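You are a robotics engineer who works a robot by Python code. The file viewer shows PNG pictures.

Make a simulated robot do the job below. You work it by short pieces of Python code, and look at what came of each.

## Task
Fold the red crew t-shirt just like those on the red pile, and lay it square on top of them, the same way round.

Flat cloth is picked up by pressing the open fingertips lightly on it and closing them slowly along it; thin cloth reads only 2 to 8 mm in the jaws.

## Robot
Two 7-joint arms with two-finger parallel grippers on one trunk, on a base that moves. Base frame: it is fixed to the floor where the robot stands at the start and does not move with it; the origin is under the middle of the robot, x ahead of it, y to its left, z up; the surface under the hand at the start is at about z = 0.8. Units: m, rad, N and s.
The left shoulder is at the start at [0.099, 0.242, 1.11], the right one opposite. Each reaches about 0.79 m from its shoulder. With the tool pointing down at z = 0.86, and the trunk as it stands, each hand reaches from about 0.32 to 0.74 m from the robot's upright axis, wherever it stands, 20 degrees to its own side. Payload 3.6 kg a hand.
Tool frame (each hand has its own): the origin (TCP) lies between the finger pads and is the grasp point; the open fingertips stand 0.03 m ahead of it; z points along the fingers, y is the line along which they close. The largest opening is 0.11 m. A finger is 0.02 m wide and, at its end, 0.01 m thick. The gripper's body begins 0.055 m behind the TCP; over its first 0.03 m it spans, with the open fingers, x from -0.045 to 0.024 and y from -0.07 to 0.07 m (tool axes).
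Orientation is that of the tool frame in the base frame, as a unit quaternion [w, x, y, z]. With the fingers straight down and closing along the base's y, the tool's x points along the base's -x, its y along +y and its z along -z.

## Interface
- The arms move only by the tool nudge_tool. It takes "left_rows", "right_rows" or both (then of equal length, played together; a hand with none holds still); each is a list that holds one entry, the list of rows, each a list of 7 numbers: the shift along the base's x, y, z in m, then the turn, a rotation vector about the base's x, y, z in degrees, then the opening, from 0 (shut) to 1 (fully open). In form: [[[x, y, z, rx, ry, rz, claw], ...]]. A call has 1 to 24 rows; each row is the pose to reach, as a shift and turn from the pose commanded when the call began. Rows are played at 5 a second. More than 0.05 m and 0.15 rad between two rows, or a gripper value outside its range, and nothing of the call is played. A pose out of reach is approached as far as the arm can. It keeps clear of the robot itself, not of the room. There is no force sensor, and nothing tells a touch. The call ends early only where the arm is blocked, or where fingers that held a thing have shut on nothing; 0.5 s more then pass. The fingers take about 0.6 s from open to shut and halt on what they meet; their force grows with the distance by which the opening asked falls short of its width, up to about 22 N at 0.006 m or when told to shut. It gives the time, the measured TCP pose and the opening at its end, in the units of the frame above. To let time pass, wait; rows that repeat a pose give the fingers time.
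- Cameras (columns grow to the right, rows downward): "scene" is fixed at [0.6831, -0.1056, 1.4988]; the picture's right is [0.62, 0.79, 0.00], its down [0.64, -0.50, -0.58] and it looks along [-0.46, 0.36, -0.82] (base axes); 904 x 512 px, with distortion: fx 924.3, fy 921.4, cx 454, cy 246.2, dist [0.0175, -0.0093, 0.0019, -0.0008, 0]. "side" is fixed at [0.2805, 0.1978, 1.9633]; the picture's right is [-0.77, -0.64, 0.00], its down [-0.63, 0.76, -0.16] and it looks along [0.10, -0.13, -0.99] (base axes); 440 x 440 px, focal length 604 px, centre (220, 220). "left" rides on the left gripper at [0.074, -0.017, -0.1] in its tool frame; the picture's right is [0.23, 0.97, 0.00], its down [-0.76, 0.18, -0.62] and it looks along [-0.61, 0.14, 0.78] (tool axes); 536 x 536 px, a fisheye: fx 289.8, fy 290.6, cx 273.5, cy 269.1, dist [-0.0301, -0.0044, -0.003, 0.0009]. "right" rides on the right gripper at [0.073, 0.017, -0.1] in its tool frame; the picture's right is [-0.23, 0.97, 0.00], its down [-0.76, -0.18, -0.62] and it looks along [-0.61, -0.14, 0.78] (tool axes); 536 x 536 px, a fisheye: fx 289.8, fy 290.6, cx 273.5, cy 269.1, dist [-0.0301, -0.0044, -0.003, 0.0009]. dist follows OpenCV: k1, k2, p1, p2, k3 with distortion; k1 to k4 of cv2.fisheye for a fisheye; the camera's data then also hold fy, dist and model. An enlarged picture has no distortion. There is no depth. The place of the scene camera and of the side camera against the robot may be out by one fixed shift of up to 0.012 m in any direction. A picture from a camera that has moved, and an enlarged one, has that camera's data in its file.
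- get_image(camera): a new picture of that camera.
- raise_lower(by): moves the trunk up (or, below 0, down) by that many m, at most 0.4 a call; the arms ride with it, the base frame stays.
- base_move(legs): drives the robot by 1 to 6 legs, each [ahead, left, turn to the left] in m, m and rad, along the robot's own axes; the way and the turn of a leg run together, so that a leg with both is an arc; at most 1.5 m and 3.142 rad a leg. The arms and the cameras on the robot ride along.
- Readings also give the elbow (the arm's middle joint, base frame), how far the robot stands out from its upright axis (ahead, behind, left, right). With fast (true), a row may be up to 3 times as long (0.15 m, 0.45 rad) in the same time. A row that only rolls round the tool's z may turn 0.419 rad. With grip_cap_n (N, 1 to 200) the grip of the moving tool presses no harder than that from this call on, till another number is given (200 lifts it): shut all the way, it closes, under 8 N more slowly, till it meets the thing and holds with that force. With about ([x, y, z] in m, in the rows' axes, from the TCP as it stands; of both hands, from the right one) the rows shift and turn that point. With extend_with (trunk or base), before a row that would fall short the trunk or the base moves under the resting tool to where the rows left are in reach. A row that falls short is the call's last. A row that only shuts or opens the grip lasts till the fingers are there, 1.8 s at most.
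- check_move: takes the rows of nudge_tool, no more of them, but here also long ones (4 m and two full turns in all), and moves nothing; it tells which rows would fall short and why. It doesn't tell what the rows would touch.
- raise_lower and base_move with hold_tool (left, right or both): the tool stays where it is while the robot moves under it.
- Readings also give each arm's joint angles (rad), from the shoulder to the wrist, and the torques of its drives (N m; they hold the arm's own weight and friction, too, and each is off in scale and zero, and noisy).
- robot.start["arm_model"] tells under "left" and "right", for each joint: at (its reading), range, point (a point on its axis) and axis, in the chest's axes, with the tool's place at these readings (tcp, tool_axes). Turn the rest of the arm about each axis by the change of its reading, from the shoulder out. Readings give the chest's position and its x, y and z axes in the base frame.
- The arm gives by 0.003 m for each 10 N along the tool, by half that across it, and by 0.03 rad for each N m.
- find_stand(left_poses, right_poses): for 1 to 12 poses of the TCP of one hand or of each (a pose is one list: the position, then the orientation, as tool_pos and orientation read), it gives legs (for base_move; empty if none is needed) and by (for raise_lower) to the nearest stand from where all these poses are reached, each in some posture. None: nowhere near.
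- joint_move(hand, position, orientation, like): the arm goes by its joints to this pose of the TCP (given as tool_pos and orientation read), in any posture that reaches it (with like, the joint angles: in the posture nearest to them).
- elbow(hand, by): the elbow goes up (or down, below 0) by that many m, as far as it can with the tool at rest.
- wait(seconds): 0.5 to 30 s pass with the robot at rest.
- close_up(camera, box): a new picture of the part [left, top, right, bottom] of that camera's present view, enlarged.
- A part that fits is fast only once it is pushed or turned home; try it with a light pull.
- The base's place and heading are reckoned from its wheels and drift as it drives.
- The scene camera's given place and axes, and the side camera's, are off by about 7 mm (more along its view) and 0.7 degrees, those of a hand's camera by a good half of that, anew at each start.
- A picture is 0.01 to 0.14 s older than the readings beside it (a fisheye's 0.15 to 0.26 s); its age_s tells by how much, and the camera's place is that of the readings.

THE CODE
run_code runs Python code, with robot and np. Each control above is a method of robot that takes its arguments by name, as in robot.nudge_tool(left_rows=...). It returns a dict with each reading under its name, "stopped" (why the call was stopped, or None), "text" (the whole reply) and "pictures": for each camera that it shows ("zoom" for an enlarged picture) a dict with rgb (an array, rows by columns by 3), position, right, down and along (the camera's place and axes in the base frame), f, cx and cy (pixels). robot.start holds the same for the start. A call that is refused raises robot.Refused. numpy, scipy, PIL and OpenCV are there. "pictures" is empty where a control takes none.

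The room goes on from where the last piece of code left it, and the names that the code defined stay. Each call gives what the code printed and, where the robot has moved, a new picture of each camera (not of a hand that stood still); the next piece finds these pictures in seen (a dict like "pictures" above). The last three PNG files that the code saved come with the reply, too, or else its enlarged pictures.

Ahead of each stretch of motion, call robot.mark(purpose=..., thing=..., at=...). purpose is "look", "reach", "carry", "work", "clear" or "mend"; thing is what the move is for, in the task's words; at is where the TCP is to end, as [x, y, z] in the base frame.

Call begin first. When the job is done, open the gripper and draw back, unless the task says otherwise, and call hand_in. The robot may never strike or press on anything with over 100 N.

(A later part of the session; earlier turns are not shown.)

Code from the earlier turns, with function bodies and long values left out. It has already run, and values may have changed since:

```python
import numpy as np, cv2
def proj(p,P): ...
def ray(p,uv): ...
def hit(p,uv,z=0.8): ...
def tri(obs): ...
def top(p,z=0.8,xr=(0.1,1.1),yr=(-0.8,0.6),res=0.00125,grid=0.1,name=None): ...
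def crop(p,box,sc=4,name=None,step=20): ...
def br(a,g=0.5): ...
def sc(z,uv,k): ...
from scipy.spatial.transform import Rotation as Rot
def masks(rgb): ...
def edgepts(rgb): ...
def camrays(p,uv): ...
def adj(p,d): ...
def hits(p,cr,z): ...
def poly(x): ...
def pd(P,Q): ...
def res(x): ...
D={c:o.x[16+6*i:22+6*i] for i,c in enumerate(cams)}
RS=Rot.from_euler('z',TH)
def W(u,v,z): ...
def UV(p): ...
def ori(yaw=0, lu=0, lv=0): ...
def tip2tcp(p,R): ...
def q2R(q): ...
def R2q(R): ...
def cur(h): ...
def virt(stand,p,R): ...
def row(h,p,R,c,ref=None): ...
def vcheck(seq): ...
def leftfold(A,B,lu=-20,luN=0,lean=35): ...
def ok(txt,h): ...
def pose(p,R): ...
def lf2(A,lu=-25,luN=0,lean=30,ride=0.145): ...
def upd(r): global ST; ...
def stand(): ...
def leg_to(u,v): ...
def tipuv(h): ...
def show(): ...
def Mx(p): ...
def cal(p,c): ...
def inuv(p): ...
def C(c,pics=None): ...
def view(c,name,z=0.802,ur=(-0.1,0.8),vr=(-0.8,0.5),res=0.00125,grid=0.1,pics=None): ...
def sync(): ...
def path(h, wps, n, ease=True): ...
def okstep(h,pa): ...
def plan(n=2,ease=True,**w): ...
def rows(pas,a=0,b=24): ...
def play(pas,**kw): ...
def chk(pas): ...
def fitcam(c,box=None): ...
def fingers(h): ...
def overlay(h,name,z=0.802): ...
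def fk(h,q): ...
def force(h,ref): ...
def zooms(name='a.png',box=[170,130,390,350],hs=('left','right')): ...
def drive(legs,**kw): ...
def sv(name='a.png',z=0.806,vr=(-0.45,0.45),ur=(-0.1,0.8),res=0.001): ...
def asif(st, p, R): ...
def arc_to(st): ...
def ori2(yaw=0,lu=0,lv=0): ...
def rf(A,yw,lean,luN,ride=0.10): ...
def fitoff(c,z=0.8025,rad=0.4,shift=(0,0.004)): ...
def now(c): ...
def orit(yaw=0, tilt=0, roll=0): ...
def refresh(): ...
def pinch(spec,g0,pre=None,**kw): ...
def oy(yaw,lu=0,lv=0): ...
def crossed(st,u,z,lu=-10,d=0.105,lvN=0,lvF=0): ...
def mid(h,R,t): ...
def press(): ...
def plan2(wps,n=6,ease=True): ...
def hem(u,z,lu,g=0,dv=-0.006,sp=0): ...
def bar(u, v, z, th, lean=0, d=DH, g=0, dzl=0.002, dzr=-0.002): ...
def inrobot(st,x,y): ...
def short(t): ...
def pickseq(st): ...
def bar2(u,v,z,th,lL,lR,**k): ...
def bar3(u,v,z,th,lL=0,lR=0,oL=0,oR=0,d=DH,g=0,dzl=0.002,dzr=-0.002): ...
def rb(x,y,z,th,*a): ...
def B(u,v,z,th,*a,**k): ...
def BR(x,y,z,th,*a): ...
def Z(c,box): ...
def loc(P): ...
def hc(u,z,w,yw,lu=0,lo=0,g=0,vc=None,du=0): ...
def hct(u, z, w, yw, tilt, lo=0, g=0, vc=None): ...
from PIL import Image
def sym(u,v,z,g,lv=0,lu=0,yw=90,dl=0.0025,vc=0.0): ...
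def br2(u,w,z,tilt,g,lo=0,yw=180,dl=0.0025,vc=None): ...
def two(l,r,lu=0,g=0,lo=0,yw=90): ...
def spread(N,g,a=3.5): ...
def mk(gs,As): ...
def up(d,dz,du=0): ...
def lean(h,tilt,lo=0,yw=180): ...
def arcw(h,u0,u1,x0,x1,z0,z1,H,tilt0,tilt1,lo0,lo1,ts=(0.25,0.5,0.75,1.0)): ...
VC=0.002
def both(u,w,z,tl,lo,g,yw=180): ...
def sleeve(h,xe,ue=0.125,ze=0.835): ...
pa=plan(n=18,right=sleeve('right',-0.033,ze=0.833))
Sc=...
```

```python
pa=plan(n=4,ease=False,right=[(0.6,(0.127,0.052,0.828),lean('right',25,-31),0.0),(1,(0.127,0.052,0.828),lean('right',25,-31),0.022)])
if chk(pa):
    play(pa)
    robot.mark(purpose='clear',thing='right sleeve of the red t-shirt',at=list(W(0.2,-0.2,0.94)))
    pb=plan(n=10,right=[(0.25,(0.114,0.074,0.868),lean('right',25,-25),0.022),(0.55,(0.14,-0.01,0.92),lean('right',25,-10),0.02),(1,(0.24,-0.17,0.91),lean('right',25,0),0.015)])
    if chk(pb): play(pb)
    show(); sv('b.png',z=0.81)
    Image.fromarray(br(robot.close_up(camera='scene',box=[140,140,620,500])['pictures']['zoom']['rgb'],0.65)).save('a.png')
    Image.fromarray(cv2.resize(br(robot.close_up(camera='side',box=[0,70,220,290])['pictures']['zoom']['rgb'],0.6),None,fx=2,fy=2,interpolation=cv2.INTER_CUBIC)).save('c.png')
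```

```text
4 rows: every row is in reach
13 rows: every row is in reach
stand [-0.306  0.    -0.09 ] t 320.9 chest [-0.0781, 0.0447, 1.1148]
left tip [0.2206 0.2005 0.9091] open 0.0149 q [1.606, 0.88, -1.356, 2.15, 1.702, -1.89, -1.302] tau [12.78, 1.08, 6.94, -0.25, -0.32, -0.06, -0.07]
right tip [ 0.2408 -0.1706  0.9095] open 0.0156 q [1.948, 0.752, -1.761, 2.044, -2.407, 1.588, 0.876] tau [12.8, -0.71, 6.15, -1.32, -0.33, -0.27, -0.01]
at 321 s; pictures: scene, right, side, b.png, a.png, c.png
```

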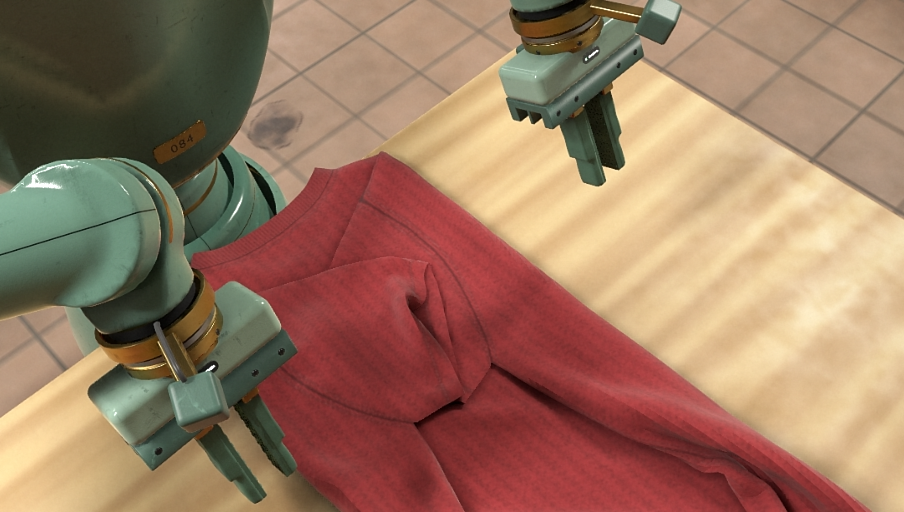

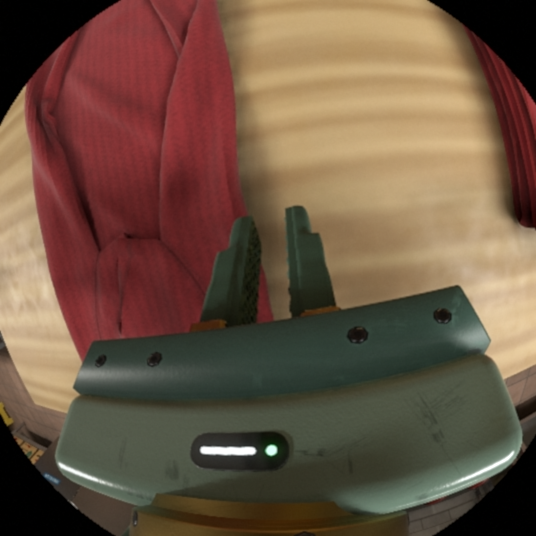

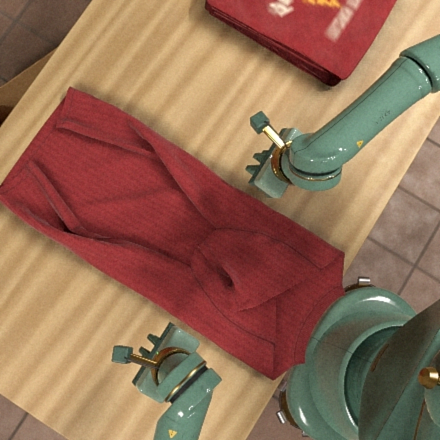

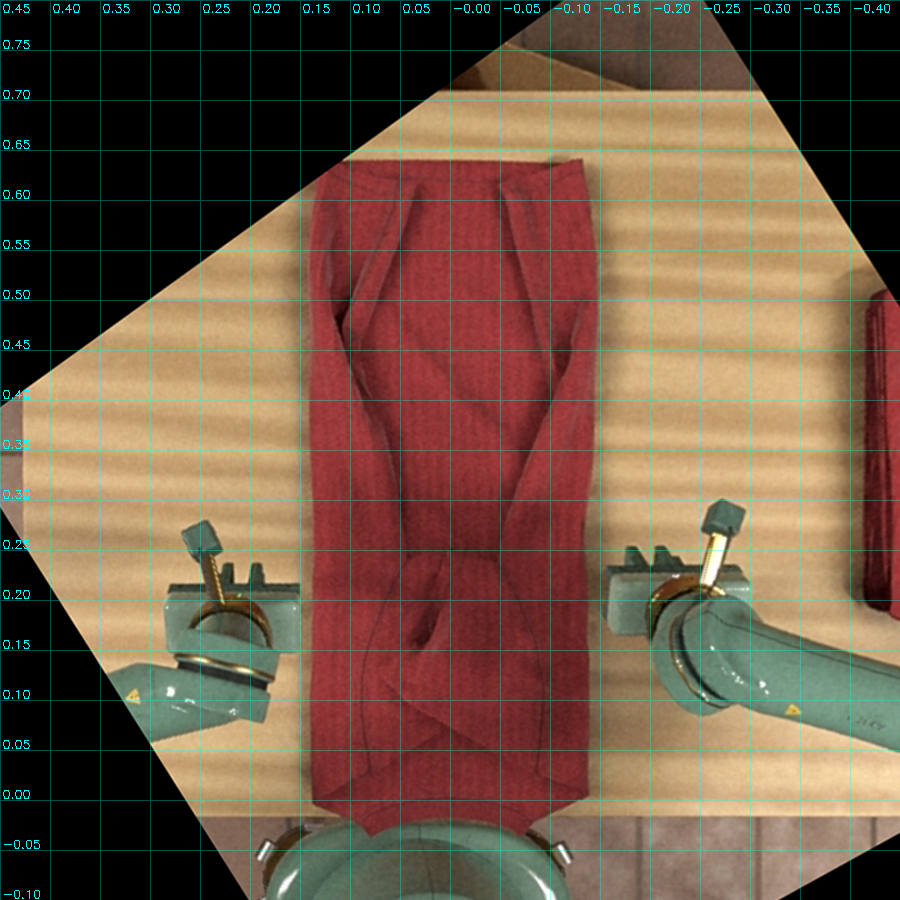

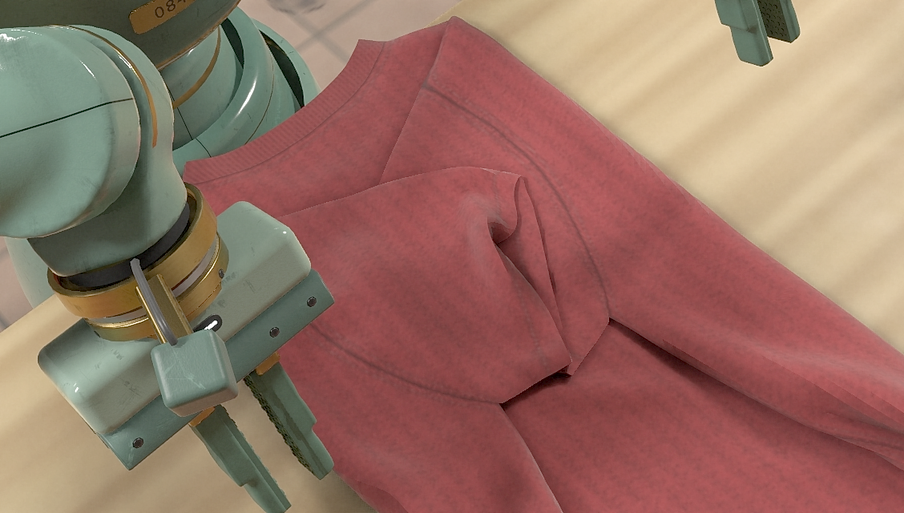

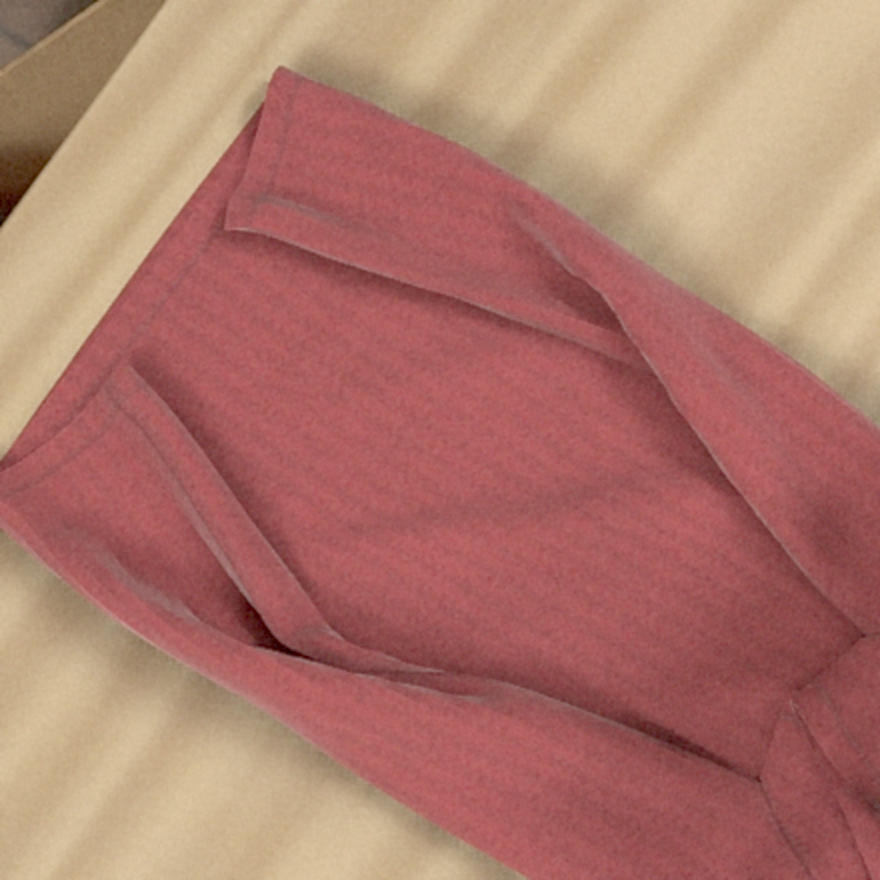

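```python
robot.mark(purpose='work',thing='folded strip of the red t-shirt, drawn toward me',at=list(W(0.04,0.108,0.838)))
def pr2(u,z,tl,g=0,w=0.108): return dict(left=((u,VC+w,z+0.003),lean('left',tl,0),g),right=((u,VC-w-0.002,z),lean('right',tl,0),g))
pa=plan2([(0.6,pr2(0.11,0.855,0)),(1,pr2(0.10,0.8048,-10))],n=6)
pb=None
if chk(pa):
    play(pa); pr=press(); print(pr)
    dl=float(np.clip(pr['left']-0.0015,-0.002,0.002)); dr=float(np.clip(pr['right']-0.0012,-0.002,0.002))
    def adj(d): return dict(left=((d['left'][0][0],d['left'][0][1],d['left'][0][2]+dl),)+d['left'][1:],right=((d['right'][0][0],d['right'][0][1],d['right'][0][2]+dr),)+d['right'][1:])
    pb=plan2([(0.12,adj(pr2(0.099,0.8048,-10))),(1,adj(pr2(0.033,0.8048,-10)))],n=8)
    if chk(pb): play(pb)
    show(); print(press()); sv('b.png',z=0.81)
```

```text
7 rows: every row is in reach
{'left': 0.0014, 'right': 0.0007}
8 rows: every row is in reach
stand [-0.306  0.    -0.09 ] t 324.9 chest [-0.0782, 0.0444, 1.115]
left tip [0.0341 0.1096 0.8089] open 0.0 q [1.522, 0.623, -1.597, 2.224, 2.056, -1.881, -0.934] tau [10.0, 1.29, 4.57, 0.87, 0.55, 0.27, -0.13]
right tip [ 0.0347 -0.1079  0.8053] open 0.0 q [1.672, 0.59, -1.768, 2.206, -2.15, 1.689, 1.098] tau [9.39, -0.59, 3.73, 0.75, 0.23, 0.09, 0.06]
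{'left': 0.0012, 'right': 0.001}
Traceback (most recent call last):
  File "code24", line 6, in sv
    return view('side',name,z=z,vr=vr,ur=ur,res=res,grid=0.05,pics={'side':robot.get_image(camera='side')['pictures']['side']})
  File "code14", line 13, in view
    return top(C(c,pics),z=z,xr=ur,yr=vr,res=res,grid=grid,name=name)
               ~^^^^^^^^
  File "code14", line 11, in C
    def C(c,pics=None): return inuv(cal((pics or seen)[c],c))
                                    ~~~^^^^^^^^^^^^^^^^^^^^^
  File "code14", line 6, in cal
    return adj(p,D[c])
TypeError: adj() takes 1 positional argument but 2 were given
at 325 s; pictures: scene, right, left, side
```

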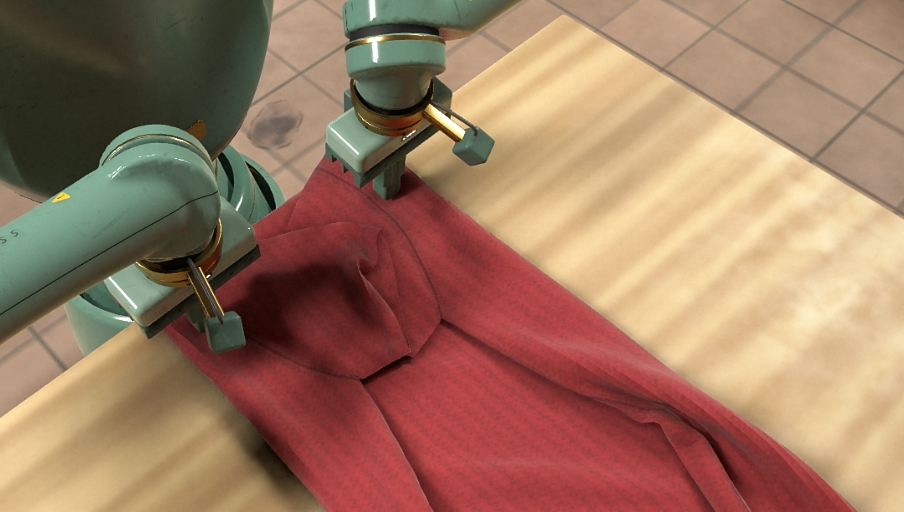

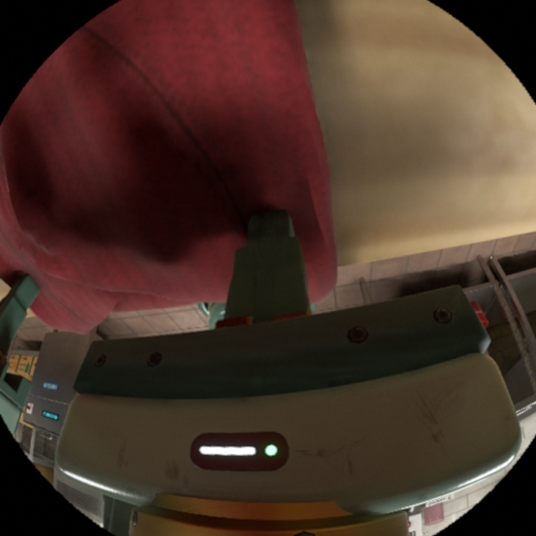

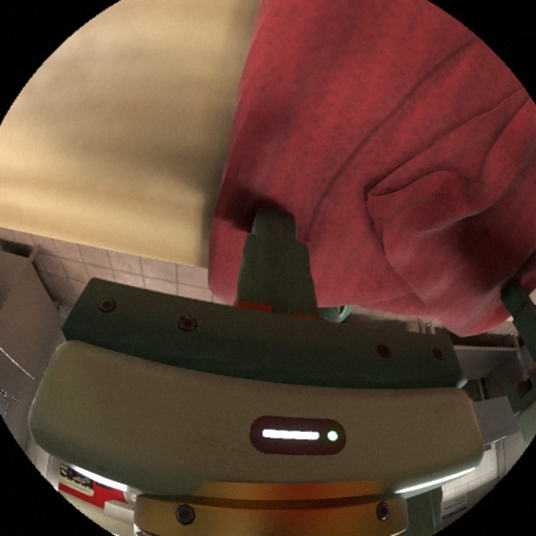

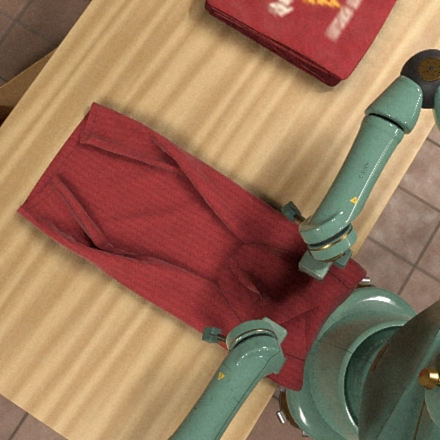

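```python
import linecache,re
found=[]
for k,v in list(linecache.cache.items()):
    if str(k).startswith('code') and len(v)>=3:
        src=''.join(v[2])
        if re.search(r'^def adj\(p',src,re.M): found.append((k,src))
for k,src in found:
    print('-----',k); 
    m=re.search(r'^def adj\(p.*?(?=^\S)',src,re.M|re.S); print(m.group(0) if m else src)
print(D)
```

```text
----- code7
{'side': array([-0.00378174, -0.00609808,  0.00083218, -0.00622414,  0.00303966,
       -0.00706154]), 'scene': array([-0.01156067, -0.00502241,  0.00506811, -0.00787282,  0.01676251,
       -0.00381691]), 'left': array([ 0.00370334,  0.00016676, -0.00089332,  0.00298137, -0.00292091,
        0.00638029]), 'right': array([-0.00063693,  0.00204876, -0.00044561, -0.00218823,  0.00241012,
        0.00202935])}
at 325 s; pictures: none, as the robot has not moved
```

```python
def adj(p,d):
    q=dict(p); M=np.array([p['right'],p['down'],p['along']]).T; M=Rot.from_rotvec(d[3:]).as_matrix()@M
    q['right'],q['down'],q['along']=M.T; q['position']=p['position']+d[:3]; return q
sv('b.png',z=0.81)
def skew(h,yw=60,tl=35,roll=0):
    s_=1 if h=='left' else -1
    return RS*Rot.from_euler('y',-roll,degrees=True)*RS.inv()*orit(-s_*yw,-tl)
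def sk2(u,w,z,g=0,yw=60,tl=35,roll=0,dzl=0.0045): return dict(left=((u,VC+w,z+dzl),skew('left',yw,tl,roll),g),right=((u,VC-w,z),skew('right',yw,tl,roll),g))
S3=(-0.19,0,0); s0=tuple(stand())
for yw,tl in ((60,35),(65,35),(70,35),(65,30)):
    k=dict(yw=yw,tl=tl)
    seq=[(s0,sym(0.15,0.13,0.88,0,yw=130)),(s0,sk2(0.32,0.10,0.86,**k)),(S3,sk2(0.43,0.09,0.815,**k)),(S3,sk2(0.43,0.04,0.815,**k)),(S3,sk2(0.55,0.1,0.85,**k)),(S3,sk2(0.565,0.1,0.81,**k)),(S3,sk2(0.54,0.1,0.9,roll=15,**k)),(S3,sk2(0.45,0.1,1.0,roll=30,**k)),((-0.52,0,0),sk2(0.12,0.1,1.0,roll=30,**k)),((-0.52,0,0),sk2(0.0,0.1,0.92,roll=45,**k)),((-0.52,0,0),sk2(-0.04,0.1,0.83,roll=55,**k))]
    print(yw,tl,short(vcheck(seq)['text']))
```

```text
60 35 left hand would fall short: row 6 (row 6: the arm is stretched | right hand would fall short: row 6, 10, 11 (row 6: the arm is stretched
65 35 left hand would fall short: row 6 (row 6: the arm is stretched | right hand would fall short: row 6, 10, 11 (row 6: the arm is stretched
70 35 left hand would fall short: row 6 (row 6: the arm is stretched | right hand would fall short: row 6, 10, 11 (row 6: the arm is stretched
65 30 left hand would fall short: row 6 (row 6: the arm is stretched | right hand would fall short: row 6, 10, 11 (row 6: the arm is stretched
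at 326 s; pictures: scene, side, b.png
```

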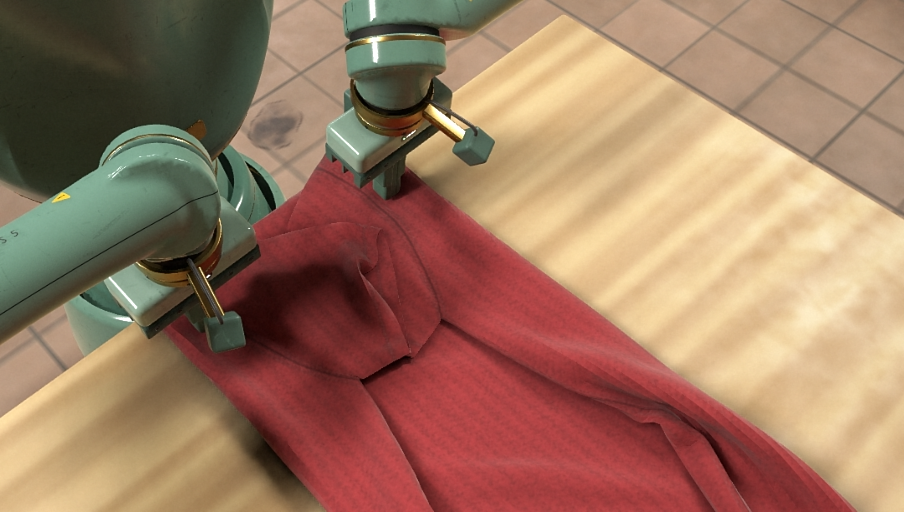

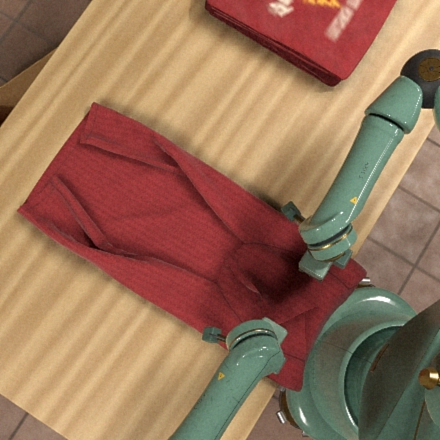

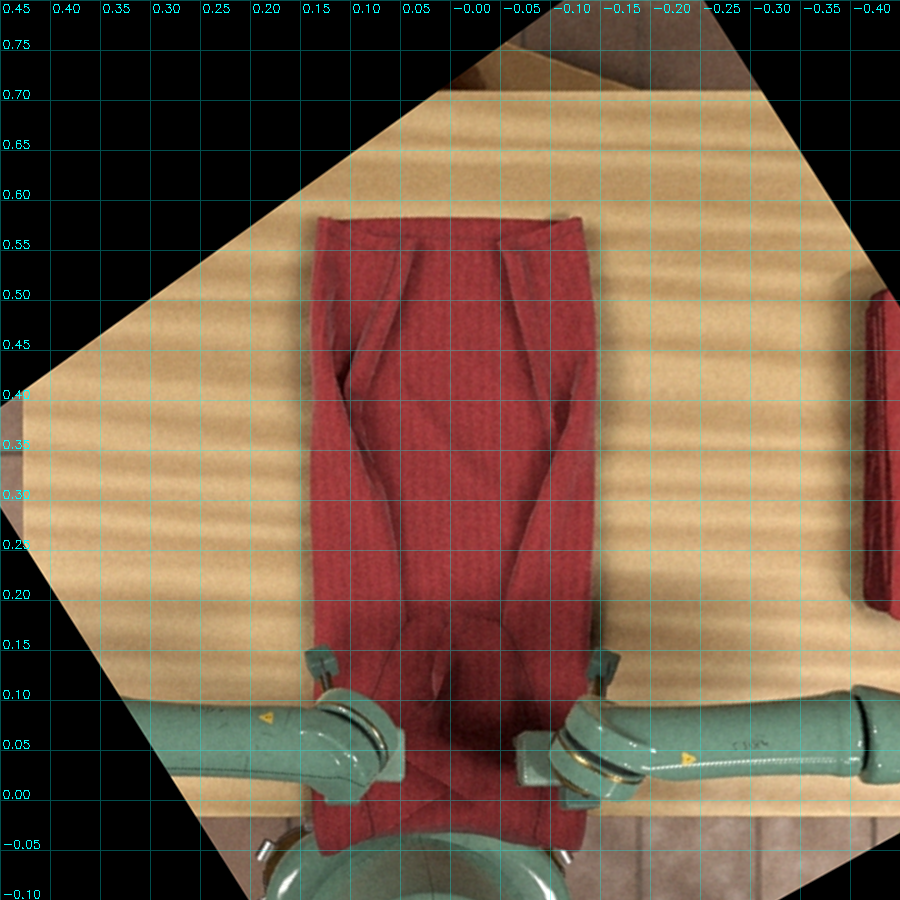

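```python
def skew(h,yw=60,tl=35,roll=0,flip=False):
    s_=1 if h=='left' else -1
    R=RS*Rot.from_euler('y',-roll,degrees=True)*RS.inv()*orit(-s_*yw,-tl)
    return R*Rot.from_euler('z',180,degrees=True) if flip else R
def sk2(u,w,z,g=0,yw=60,tl=35,roll=0,dzl=0.0045,fl=False,fr=False): return dict(left=((u,VC+w,z+dzl),skew('left',yw,tl,roll,fl),g),right=((u,VC-w,z),skew('right',yw,tl,roll,fr),g))
S3=(-0.182,0,0); S4=(-0.52,0,0)
for yw,tl,fr in ((60,35,False),(55,35,False),(60,35,True),(55,35,True),(55,40,True),(50,35,True)):
    k=dict(yw=yw,tl=tl,fr=fr)
    seq=[(s0,sk2(0.32,0.10,0.86,**k)),(S3,sk2(0.43,0.09,0.815,**k)),(S3,sk2(0.43,0.04,0.815,**k)),(S3,sk2(0.55,0.1,0.85,**k)),(S3,sk2(0.57,0.1,0.81,**k)),(S3,sk2(0.54,0.1,0.9,roll=15,**k)),(S3,sk2(0.45,0.1,1.0,roll=30,**k)),(S4,sk2(0.12,0.1,1.0,roll=30,**k)),(S4,sk2(0.0,0.1,0.92,roll=45,**k)),(S4,sk2(-0.04,0.1,0.83,roll=55,**k))]
    t=vcheck(seq)['text']
    print(yw,tl,fr,' | '.join(l[:150] for l in t.split('\n')))
```

```text
60 35 False right hand would fall short: row 9, 10 (row 9: joint 5, 7 at its end (1 is at the shoulder); short by 0.063 m and 0.14 rad; another posture of the arm
55 35 False right hand would fall short: row 9, 10 (row 9: joint 5, 7 at its end (1 is at the shoulder); short by 0.084 m and 0.175 rad; another posture of the ar
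60 35 True right hand would fall short: row 9, 10 (row 9: joint 5 at its end (1 is at the shoulder); short by 0.066 m and 0.122 rad; another posture of the arm r
55 35 True right hand would fall short: row 9, 10 (row 9: joint 5 at its end (1 is at the shoulder); short by 0.087 m and 0.157 rad; another posture of the arm r
55 40 True right hand would fall short: row 9, 10 (row 9: joint 5 at its end (1 is at the shoulder); short by 0.082 m and 0.157 rad; another posture of the arm r
50 35 True right hand would fall short: row 9, 10 (row 9: joint 5 at its end (1 is at the shoulder); short by 0.104 m and 0.192 rad; another posture of the arm r
at 326 s; pictures: scene, side
```

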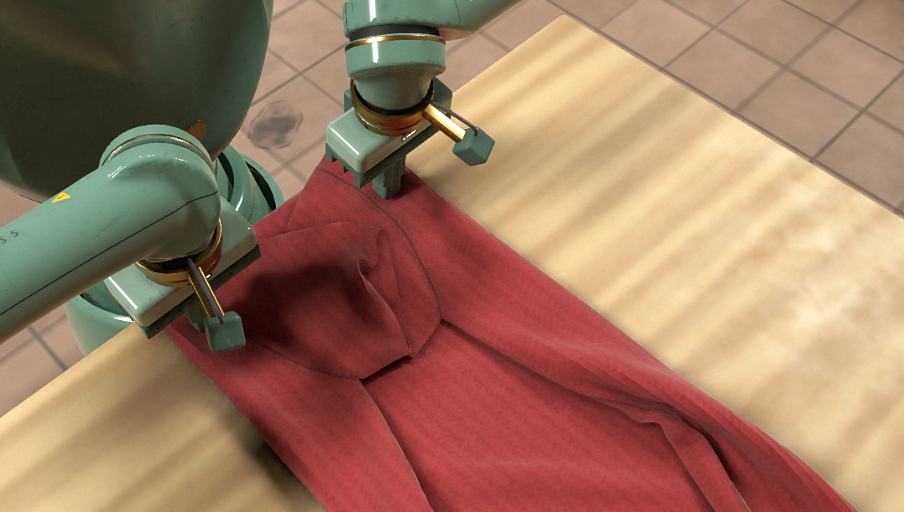

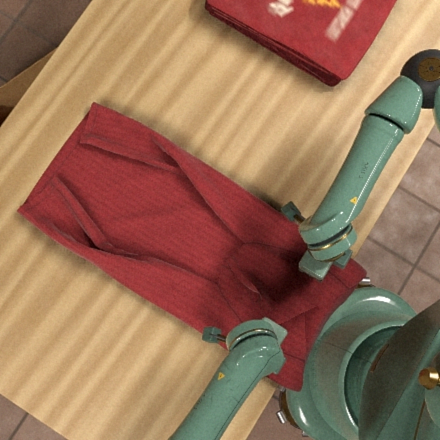

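```python
am=robot.start['arm_model']
print({k:(v if k!='joints' else None) for k,v in am['right'].items()}.keys())
for h in('left','right'):
    try: print(h,[j['range'] for j in am[h]['joints']])
    except Exception as e: print(str(am[h])[:600])
for us in (-0.6,-0.68):
  for fr in (False,True):
    k=dict(yw=60,tl=35,fr=fr); S4=(us,0,0); du=us+0.182
    seq=[(s0,sk2(0.32,0.10,0.86,**k)),(S3,sk2(0.57,0.1,0.81,**k)),(S3,sk2(0.54,0.1,0.9,roll=15,**k)),(S3,sk2(0.48,0.1,0.97,roll=30,**k)),(S4,sk2(0.0,0.1,0.92,roll=45,**k)),(S4,sk2(-0.04,0.1,0.83,roll=55,**k))]
    t=vcheck(seq)['text']
    print(us,fr,' | '.join(l[:150] for l in t.split('\n')))
```

```text
dict_keys(['at', 'range', 'point', 'axis', 'slides', 'tcp', 'tool_axes'])
{'at': [2.5672, 1.11666, -2.02249, 2.13122, 2.62899, -1.97275, 1.36223], 'range': [[-1.15192, 2.96706], [-0.40143, 2.56563], [-2.56563, 2.56563], [0.03491, 2.51327], [-2.86234, 2.86234], [-2.86234, 2.86234], [-3.00197, 3.00197]], 'point': [[0.0193, 0.1736, 0.0002], [0.0193, 0.2416, 0.0002], [0.0416, 0.3257, 0.0347], [0.1171, 0.5105, 0.128], [0.1867, 0.4517, 0.1605], [0.2955, 0.2927, 0.1954], [0.3077, 0.2922, 0.1418]], 'axis': [[0.0, -1.0, -0.0001], [-0.8399, -0.0001, 0.5428], [-0.2381, -0.8986, -0.3685], [0.5427, 0.1915, -0.8178], [-0.5557, 0.812, -0.1786], [-0.955, 0.0275, 0.2955], [-0.2218, 
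{'at': [2.32129, 0.49323, -1.60884, 1.95721, -1.69541, 1.94657, -2.30541], 'range': [[-1.15192, 2.96706], [-0.40143, 2.56563], [-2.56563, 2.56563], [0.03491, 2.51327], [-2.86234, 2.86234], [-2.86234, 2.86234], [-3.00197, 3.00197]], 'point': [[0.0193, -0.1738, 0.0001], [0.0193, -0.2418, 0.0001], [0.0796, -0.2861, 0.0564], [0.2311, -0.3639, 0.1963], [0.2619, -0.2754, 0.2201], [0.2818, -0.0808, 0.2292], [0.2941, -0.0809, 0.1756]], 'axis': [[0.0, -1.0, -0.0001], [0.6824, 0.0001, -0.731], [0.6439, -0.4735, 0.601], [-0.6687, 0.0335, 0.7428], [0.1017, 0.9937, 0.0468], [-0.51, 0.5852, -0.6304], [0.222
-0.6 False right hand would fall short: row 5, 6 (row 5: joint 5, 7 at its end (1 is at the shoulder); short by 0.021 m and 0.07 rad; another posture of the arm 
-0.6 True right hand would fall short: row 5, 6 (row 5: joint 5 at its end (1 is at the shoulder); short by 0.025 m and 0.07 rad; another posture of the arm rea
-0.68 False every row is in reach
-0.68 True every row is in reach
at 326 s; pictures: scene, side
```

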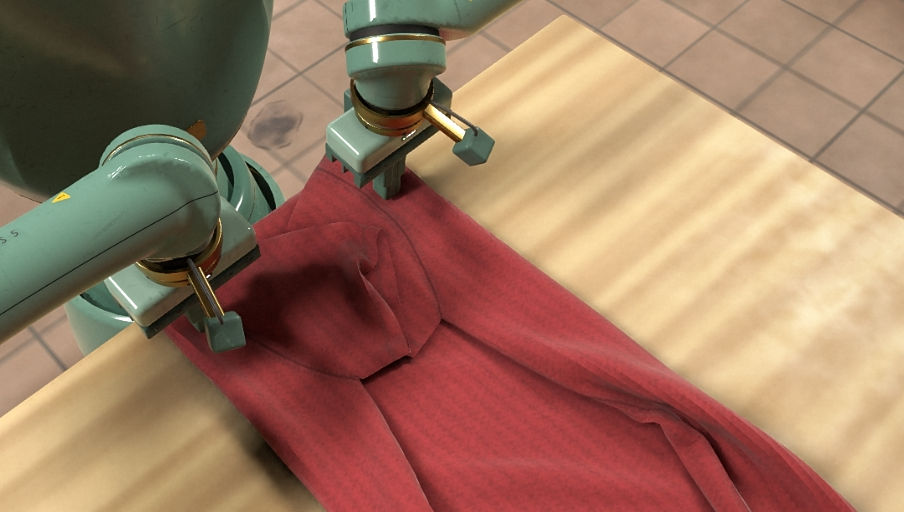

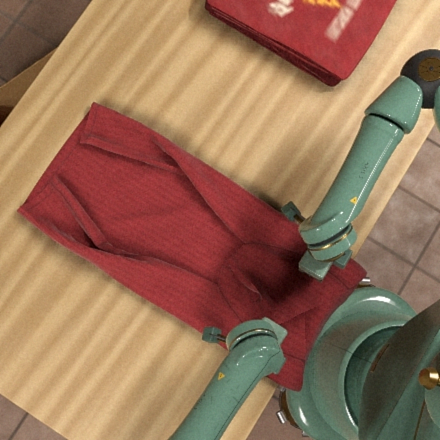

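```python
def side(h,roll=0,yawf=0,tiltd=0,cam=1):
    s=1 if h=='left' else -1
    zc=np.array([0,-s,0.]); xc=np.array([cam,0,0.]); Bm=Rot.from_matrix(np.array([xc,np.cross(zc,xc),zc]).T)
    return RS*Rot.from_euler('z',s*yawf,degrees=True)*Rot.from_euler('x',s*tiltd,degrees=True)*Rot.from_euler('y',roll,degrees=True)*Bm
def sd2(u,z,roll,yawf,tiltd,w=0.105,vc=None,g=0,cl=1,cr=1,dzl=0.003):
    vc=VC if vc is None else vc
    return dict(left=((u,vc+w,z+dzl),side('left',roll,yawf,tiltd,cl),g),right=((u,vc-w,z),side('right',roll,yawf,tiltd,cr),g))
PV=-0.552
for c in (1,-1):
  for S5 in ((-0.66,0,0),(-0.55,0,0)):
    k=dict(cl=c,cr=c); S6=(-0.182,PV,0)
    seq=[(S3,sk2(0.43,0.1,0.83)),((-0.66,0,0),sk2(-0.04,0.1,0.83,roll=55)),(S5,sd2(-0.04,0.81,-25,20,25,w=0.16,**k)),(S5,sd2(-0.035,0.795,-25,20,25,**k)),(S5,sd2(0.03,0.97,45,10,10,**k)),((S5[0]+0.2,0,0),sd2(0.2,1.18,90,0,0,**k)),(S6,sd2(0.2,1.18,90,0,0,vc=PV,**k)),(S6,sd2(0.36,1.07,135,0,5,vc=PV,**k)),(S6,sd2(0.46,0.875,180,0,15,vc=PV,**k)),(S6,sd2(0.46,0.885,180,0,15,w=0.16,vc=PV,**k))]
    try:
        t=vcheck(seq)['text']
    except Exception as e: t=str(e)
    print(c,S5,' | '.join(l[:260] for l in t.split('\n')))
```

```text
1 (-0.66, 0, 0) every row is in reach
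1 (-0.55, 0, 0) every row is in reach
-1 (-0.66, 0, 0) every row is in reach
-1 (-0.55, 0, 0) every row is in reach
at 326 s; pictures: scene, side
```

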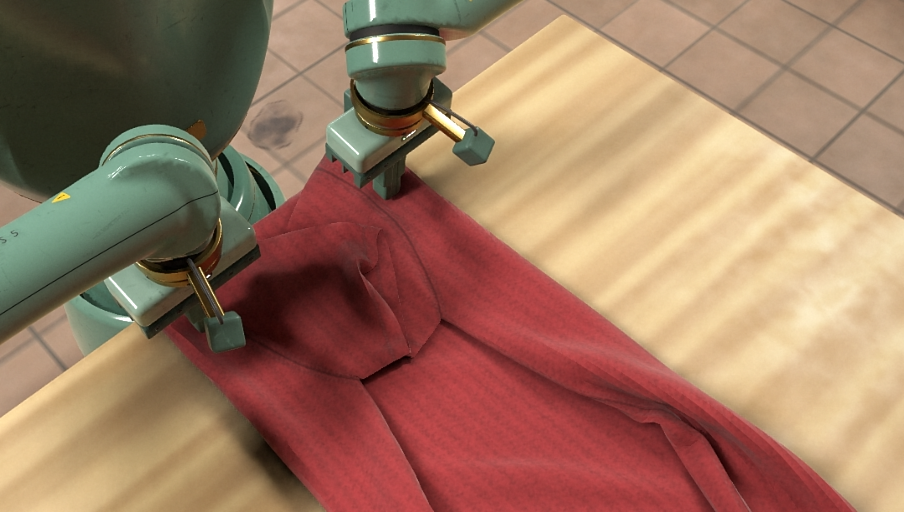

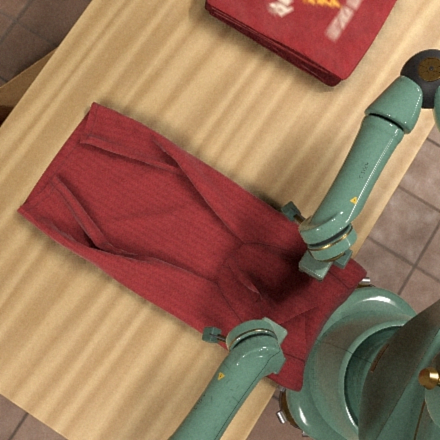

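```python
robot.mark(purpose='reach',thing='flap edges of the red t-shirt',at=list(W(0.43,0.1,0.875)))
du=S3[0]-stand()[0]
pa=plan2([(0.15,pr2(0.04,0.85,-8)),(0.55,sym(0.17,0.115,0.885,0,yw=120,lv=12)),(1,sk2(0.435-du,0.09,0.855))],n=12)
if chk(pa):
    play(pa); r=drive([leg_to(S3[0],S3[1])]); print(r['stopped']); show()
    refresh()
    a=overlay('left',None,0.812); b=overlay('right',None,0.812); Image.fromarray(np.hstack([a,b])).save('a.png')
    sv('b.png',z=0.81)
```

```text
24 rows: every row is in reach
None
stand [-0.183 -0.002 -0.606] t 336.9 chest [0.0455, 0.0595, 1.1151]
left tip [0.4362 0.092  0.8588] open 0.0 q [1.517, 0.663, -1.396, 1.583, 1.768, -1.143, 0.138] tau [15.42, 1.65, 7.69, 0.7, 0.11, 0.56, -0.07]
right tip [ 0.4364 -0.0878  0.8545] open 0.0 q [1.349, 0.604, -1.159, 1.571, -2.176, 1.304, 2.567] tau [14.59, 1.1, 5.84, 1.8, 0.05, -0.45, 0.07]
at 337 s; pictures: scene, right, left, side, a.png, b.png
```

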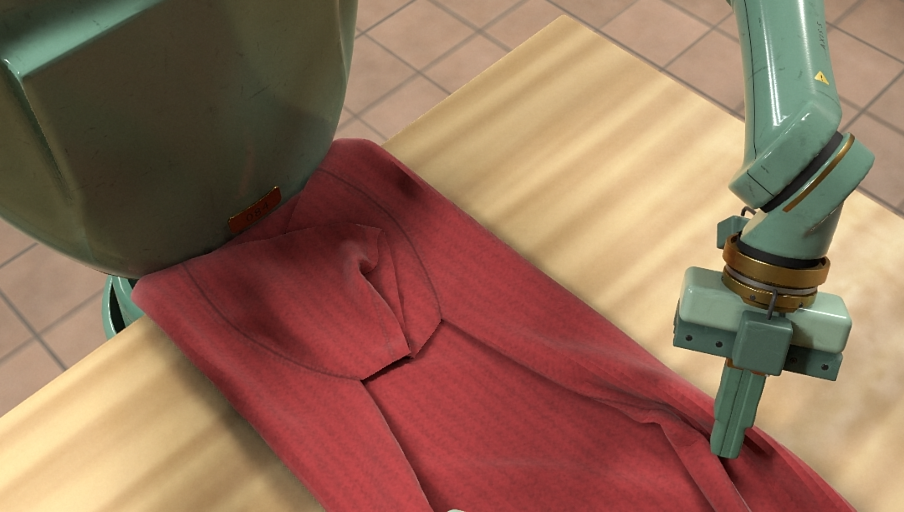

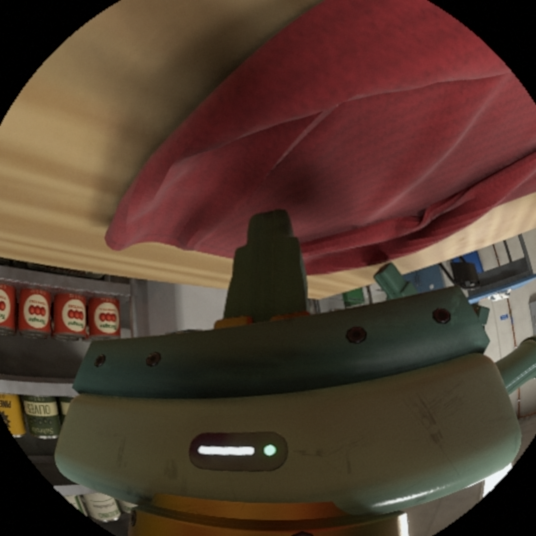

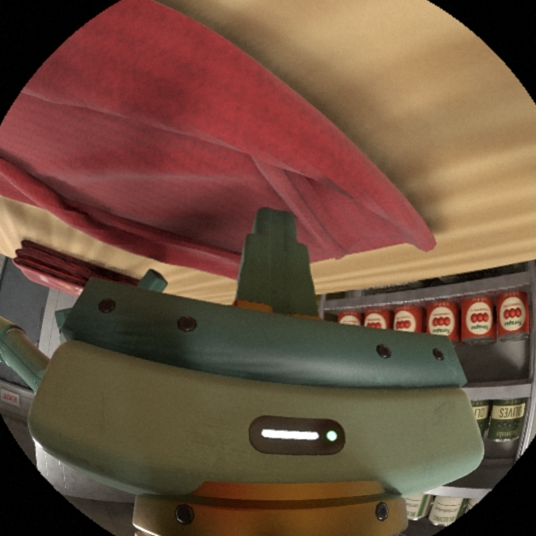

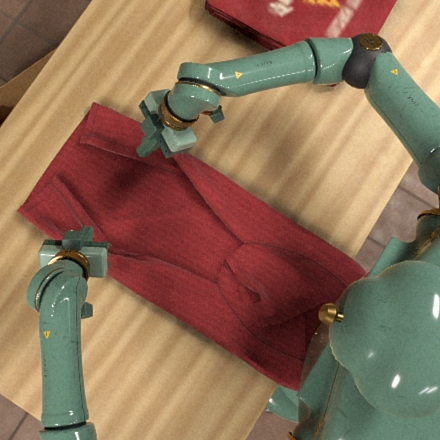

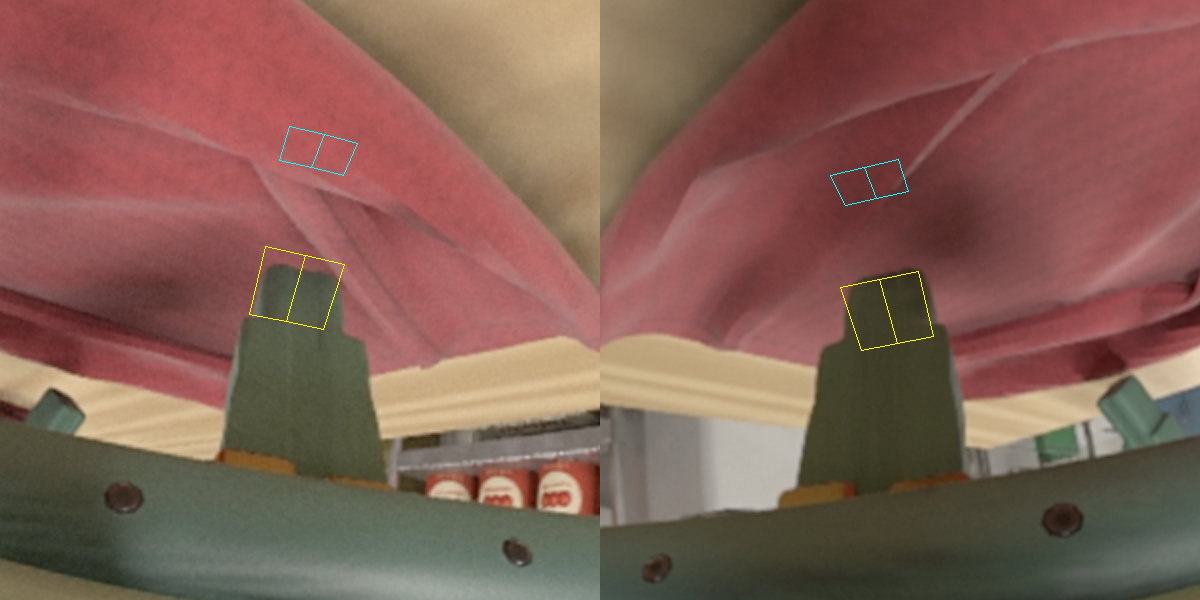

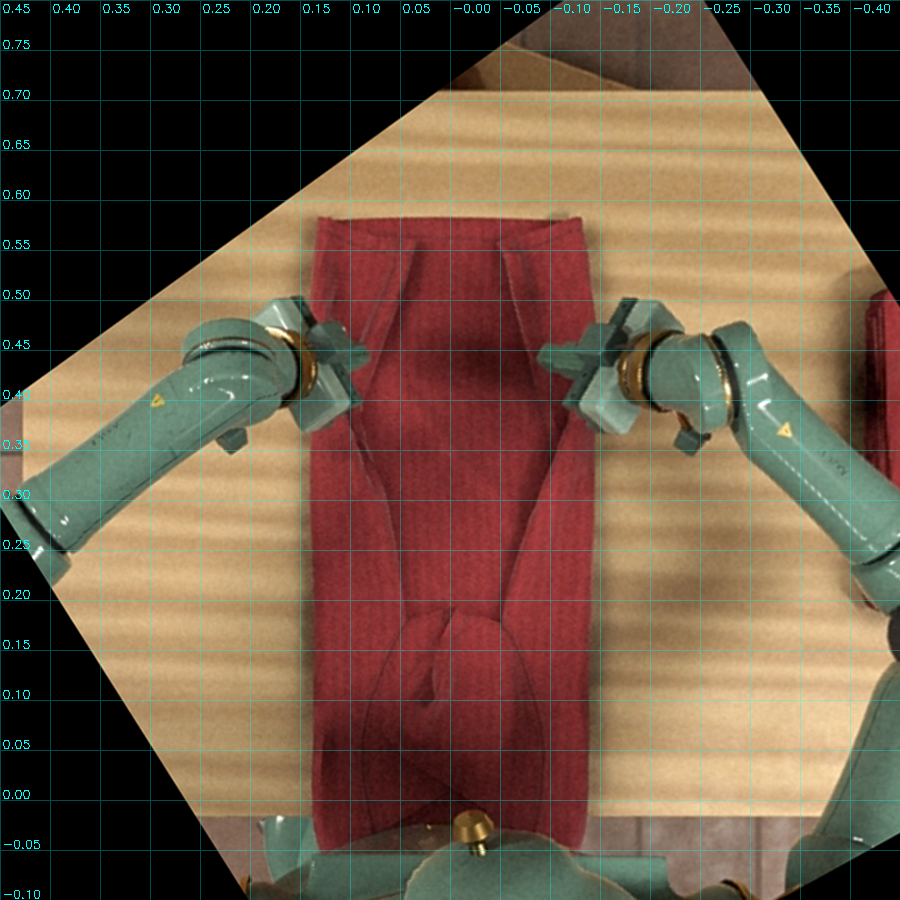

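```python
robot.mark(purpose='work',thing='flap edges of the red t-shirt, smoothed',at=list(W(0.425,0.06,0.843)))
def lr(l,r,g=0,**k): return dict(left=(l,skew('left',**k),g),right=(r,skew('right',**k),g))
pa=plan2([(0.4,lr((0.438,0.092,0.8215),(0.43,-0.094,0.8145))),(0.5,lr((0.438,0.088,0.8195),(0.43,-0.09,0.8128))),(1,lr((0.438,0.044,0.8192),(0.43,-0.046,0.8125)))],n=10)
if chk(pa):
    play(pa); show(); print(press())
    refresh()
    sv('b.png',z=0.81)
```

```text
10 rows: every row is in reach
stand [-0.183 -0.002 -0.606] t 339.3 chest [0.0457, 0.0596, 1.115]
left tip [0.4382 0.0441 0.8194] open 0.0 q [1.456, 0.527, -1.419, 1.497, 1.641, -1.08, 0.182] tau [15.43, 1.32, 7.56, 1.17, 0.11, 0.58, -0.13]
right tip [ 0.4295 -0.0461  0.8123] open 0.0 q [1.279, 0.501, -1.189, 1.529, -2.276, 1.237, 2.646] tau [14.33, 0.7, 5.91, 2.31, 0.0, -0.54, 0.03]
{'left': 0.0002, 'right': -0.0002}
at 339 s; pictures: scene, right, left, side, b.png
```

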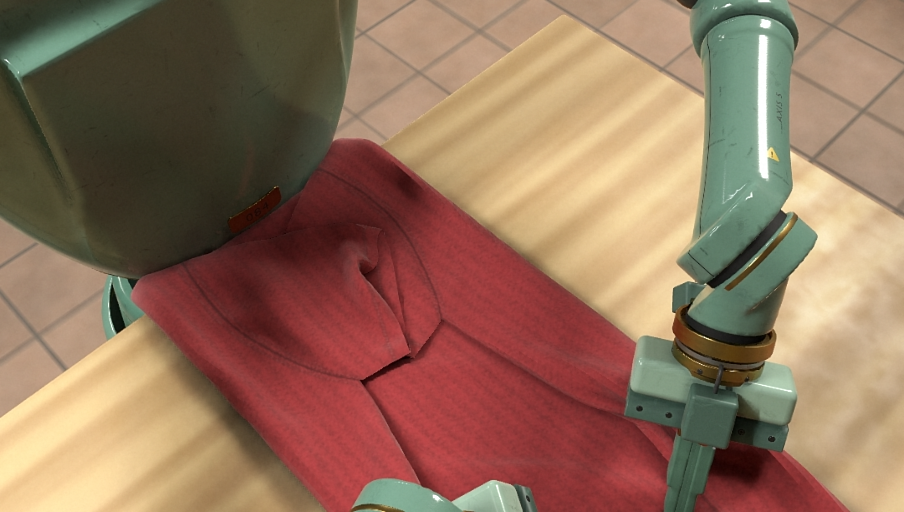

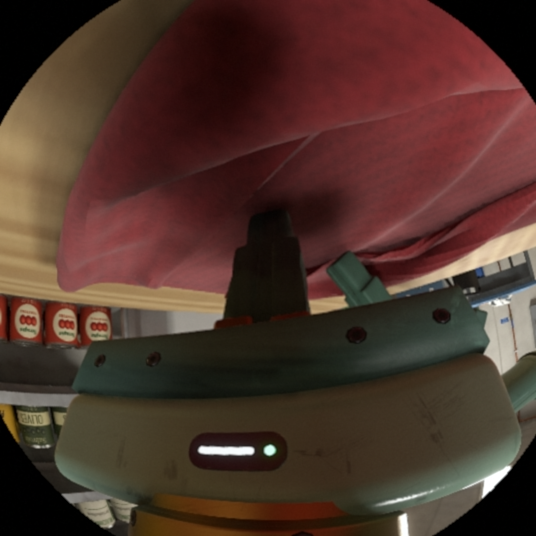

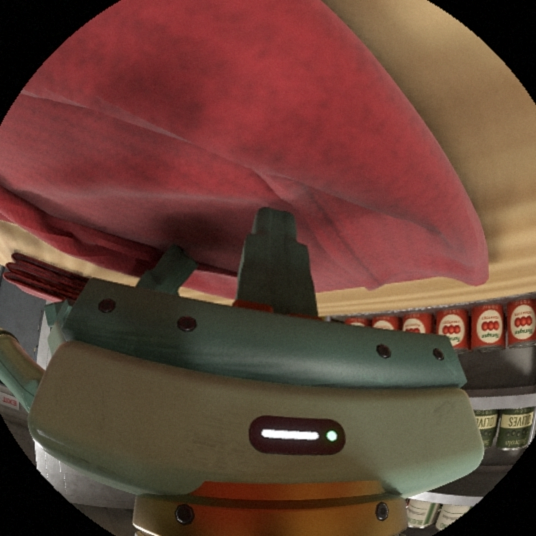

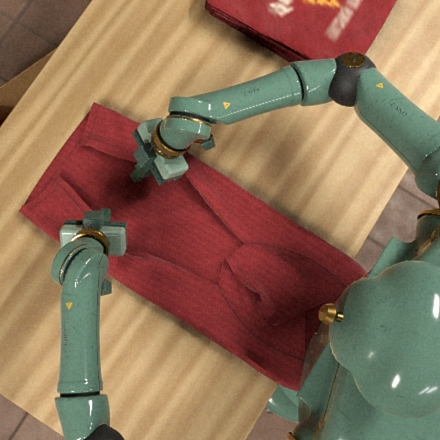

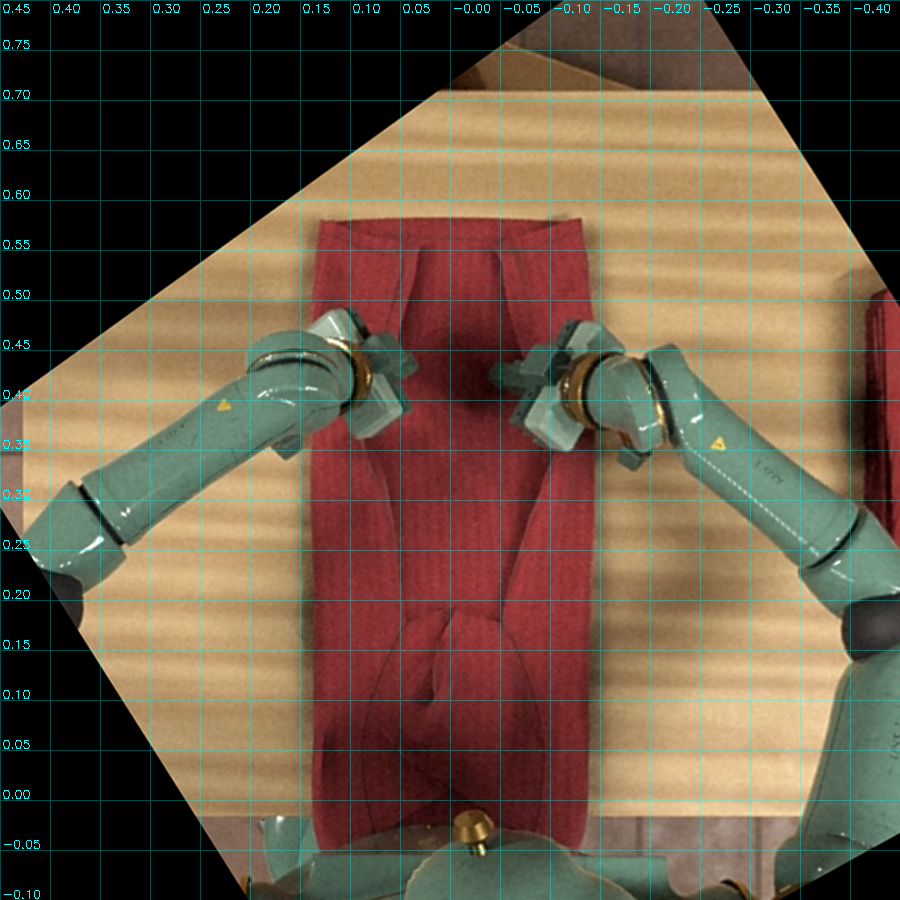

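```python
a=robot.close_up(camera='left',box=[130,60,450,330])['pictures']['zoom']['rgb']
b=robot.close_up(camera='right',box=[90,60,410,330])['pictures']['zoom']['rgb']
Image.fromarray(cv2.resize(np.hstack([br(a,0.6),br(b,0.6)]),None,fx=1.3,fy=1.3,interpolation=cv2.INTER_CUBIC)).save('a.png')
Image.fromarray(cv2.resize(br(robot.close_up(camera='side',box=[10,90,230,310])['pictures']['zoom']['rgb'],0.55),None,fx=2,fy=2,interpolation=cv2.INTER_CUBIC)).save('c.png')
Rr=now('right'); L=now('left')
for p in [(315,135),(285,165),(255,195),(215,235)]: print('R edge',hit(Rr,p,0.809).round(3))
for p in [(250,170),(275,200),(320,245),(370,288)]: print('L edge',hit(L,p,0.812).round(3))
```

```text
R edge [ 0.374 -0.085  0.809]
R edge [ 0.391 -0.079  0.809]
R edge [ 0.413 -0.073  0.809]
R edge [ 0.454 -0.062  0.809]
L edge [0.41  0.06  0.812]
L edge [0.434 0.05  0.812]
L edge [0.489 0.032 0.812]
L edge [0.593 0.009 0.812]
at 339 s; pictures: a.png, c.png
```

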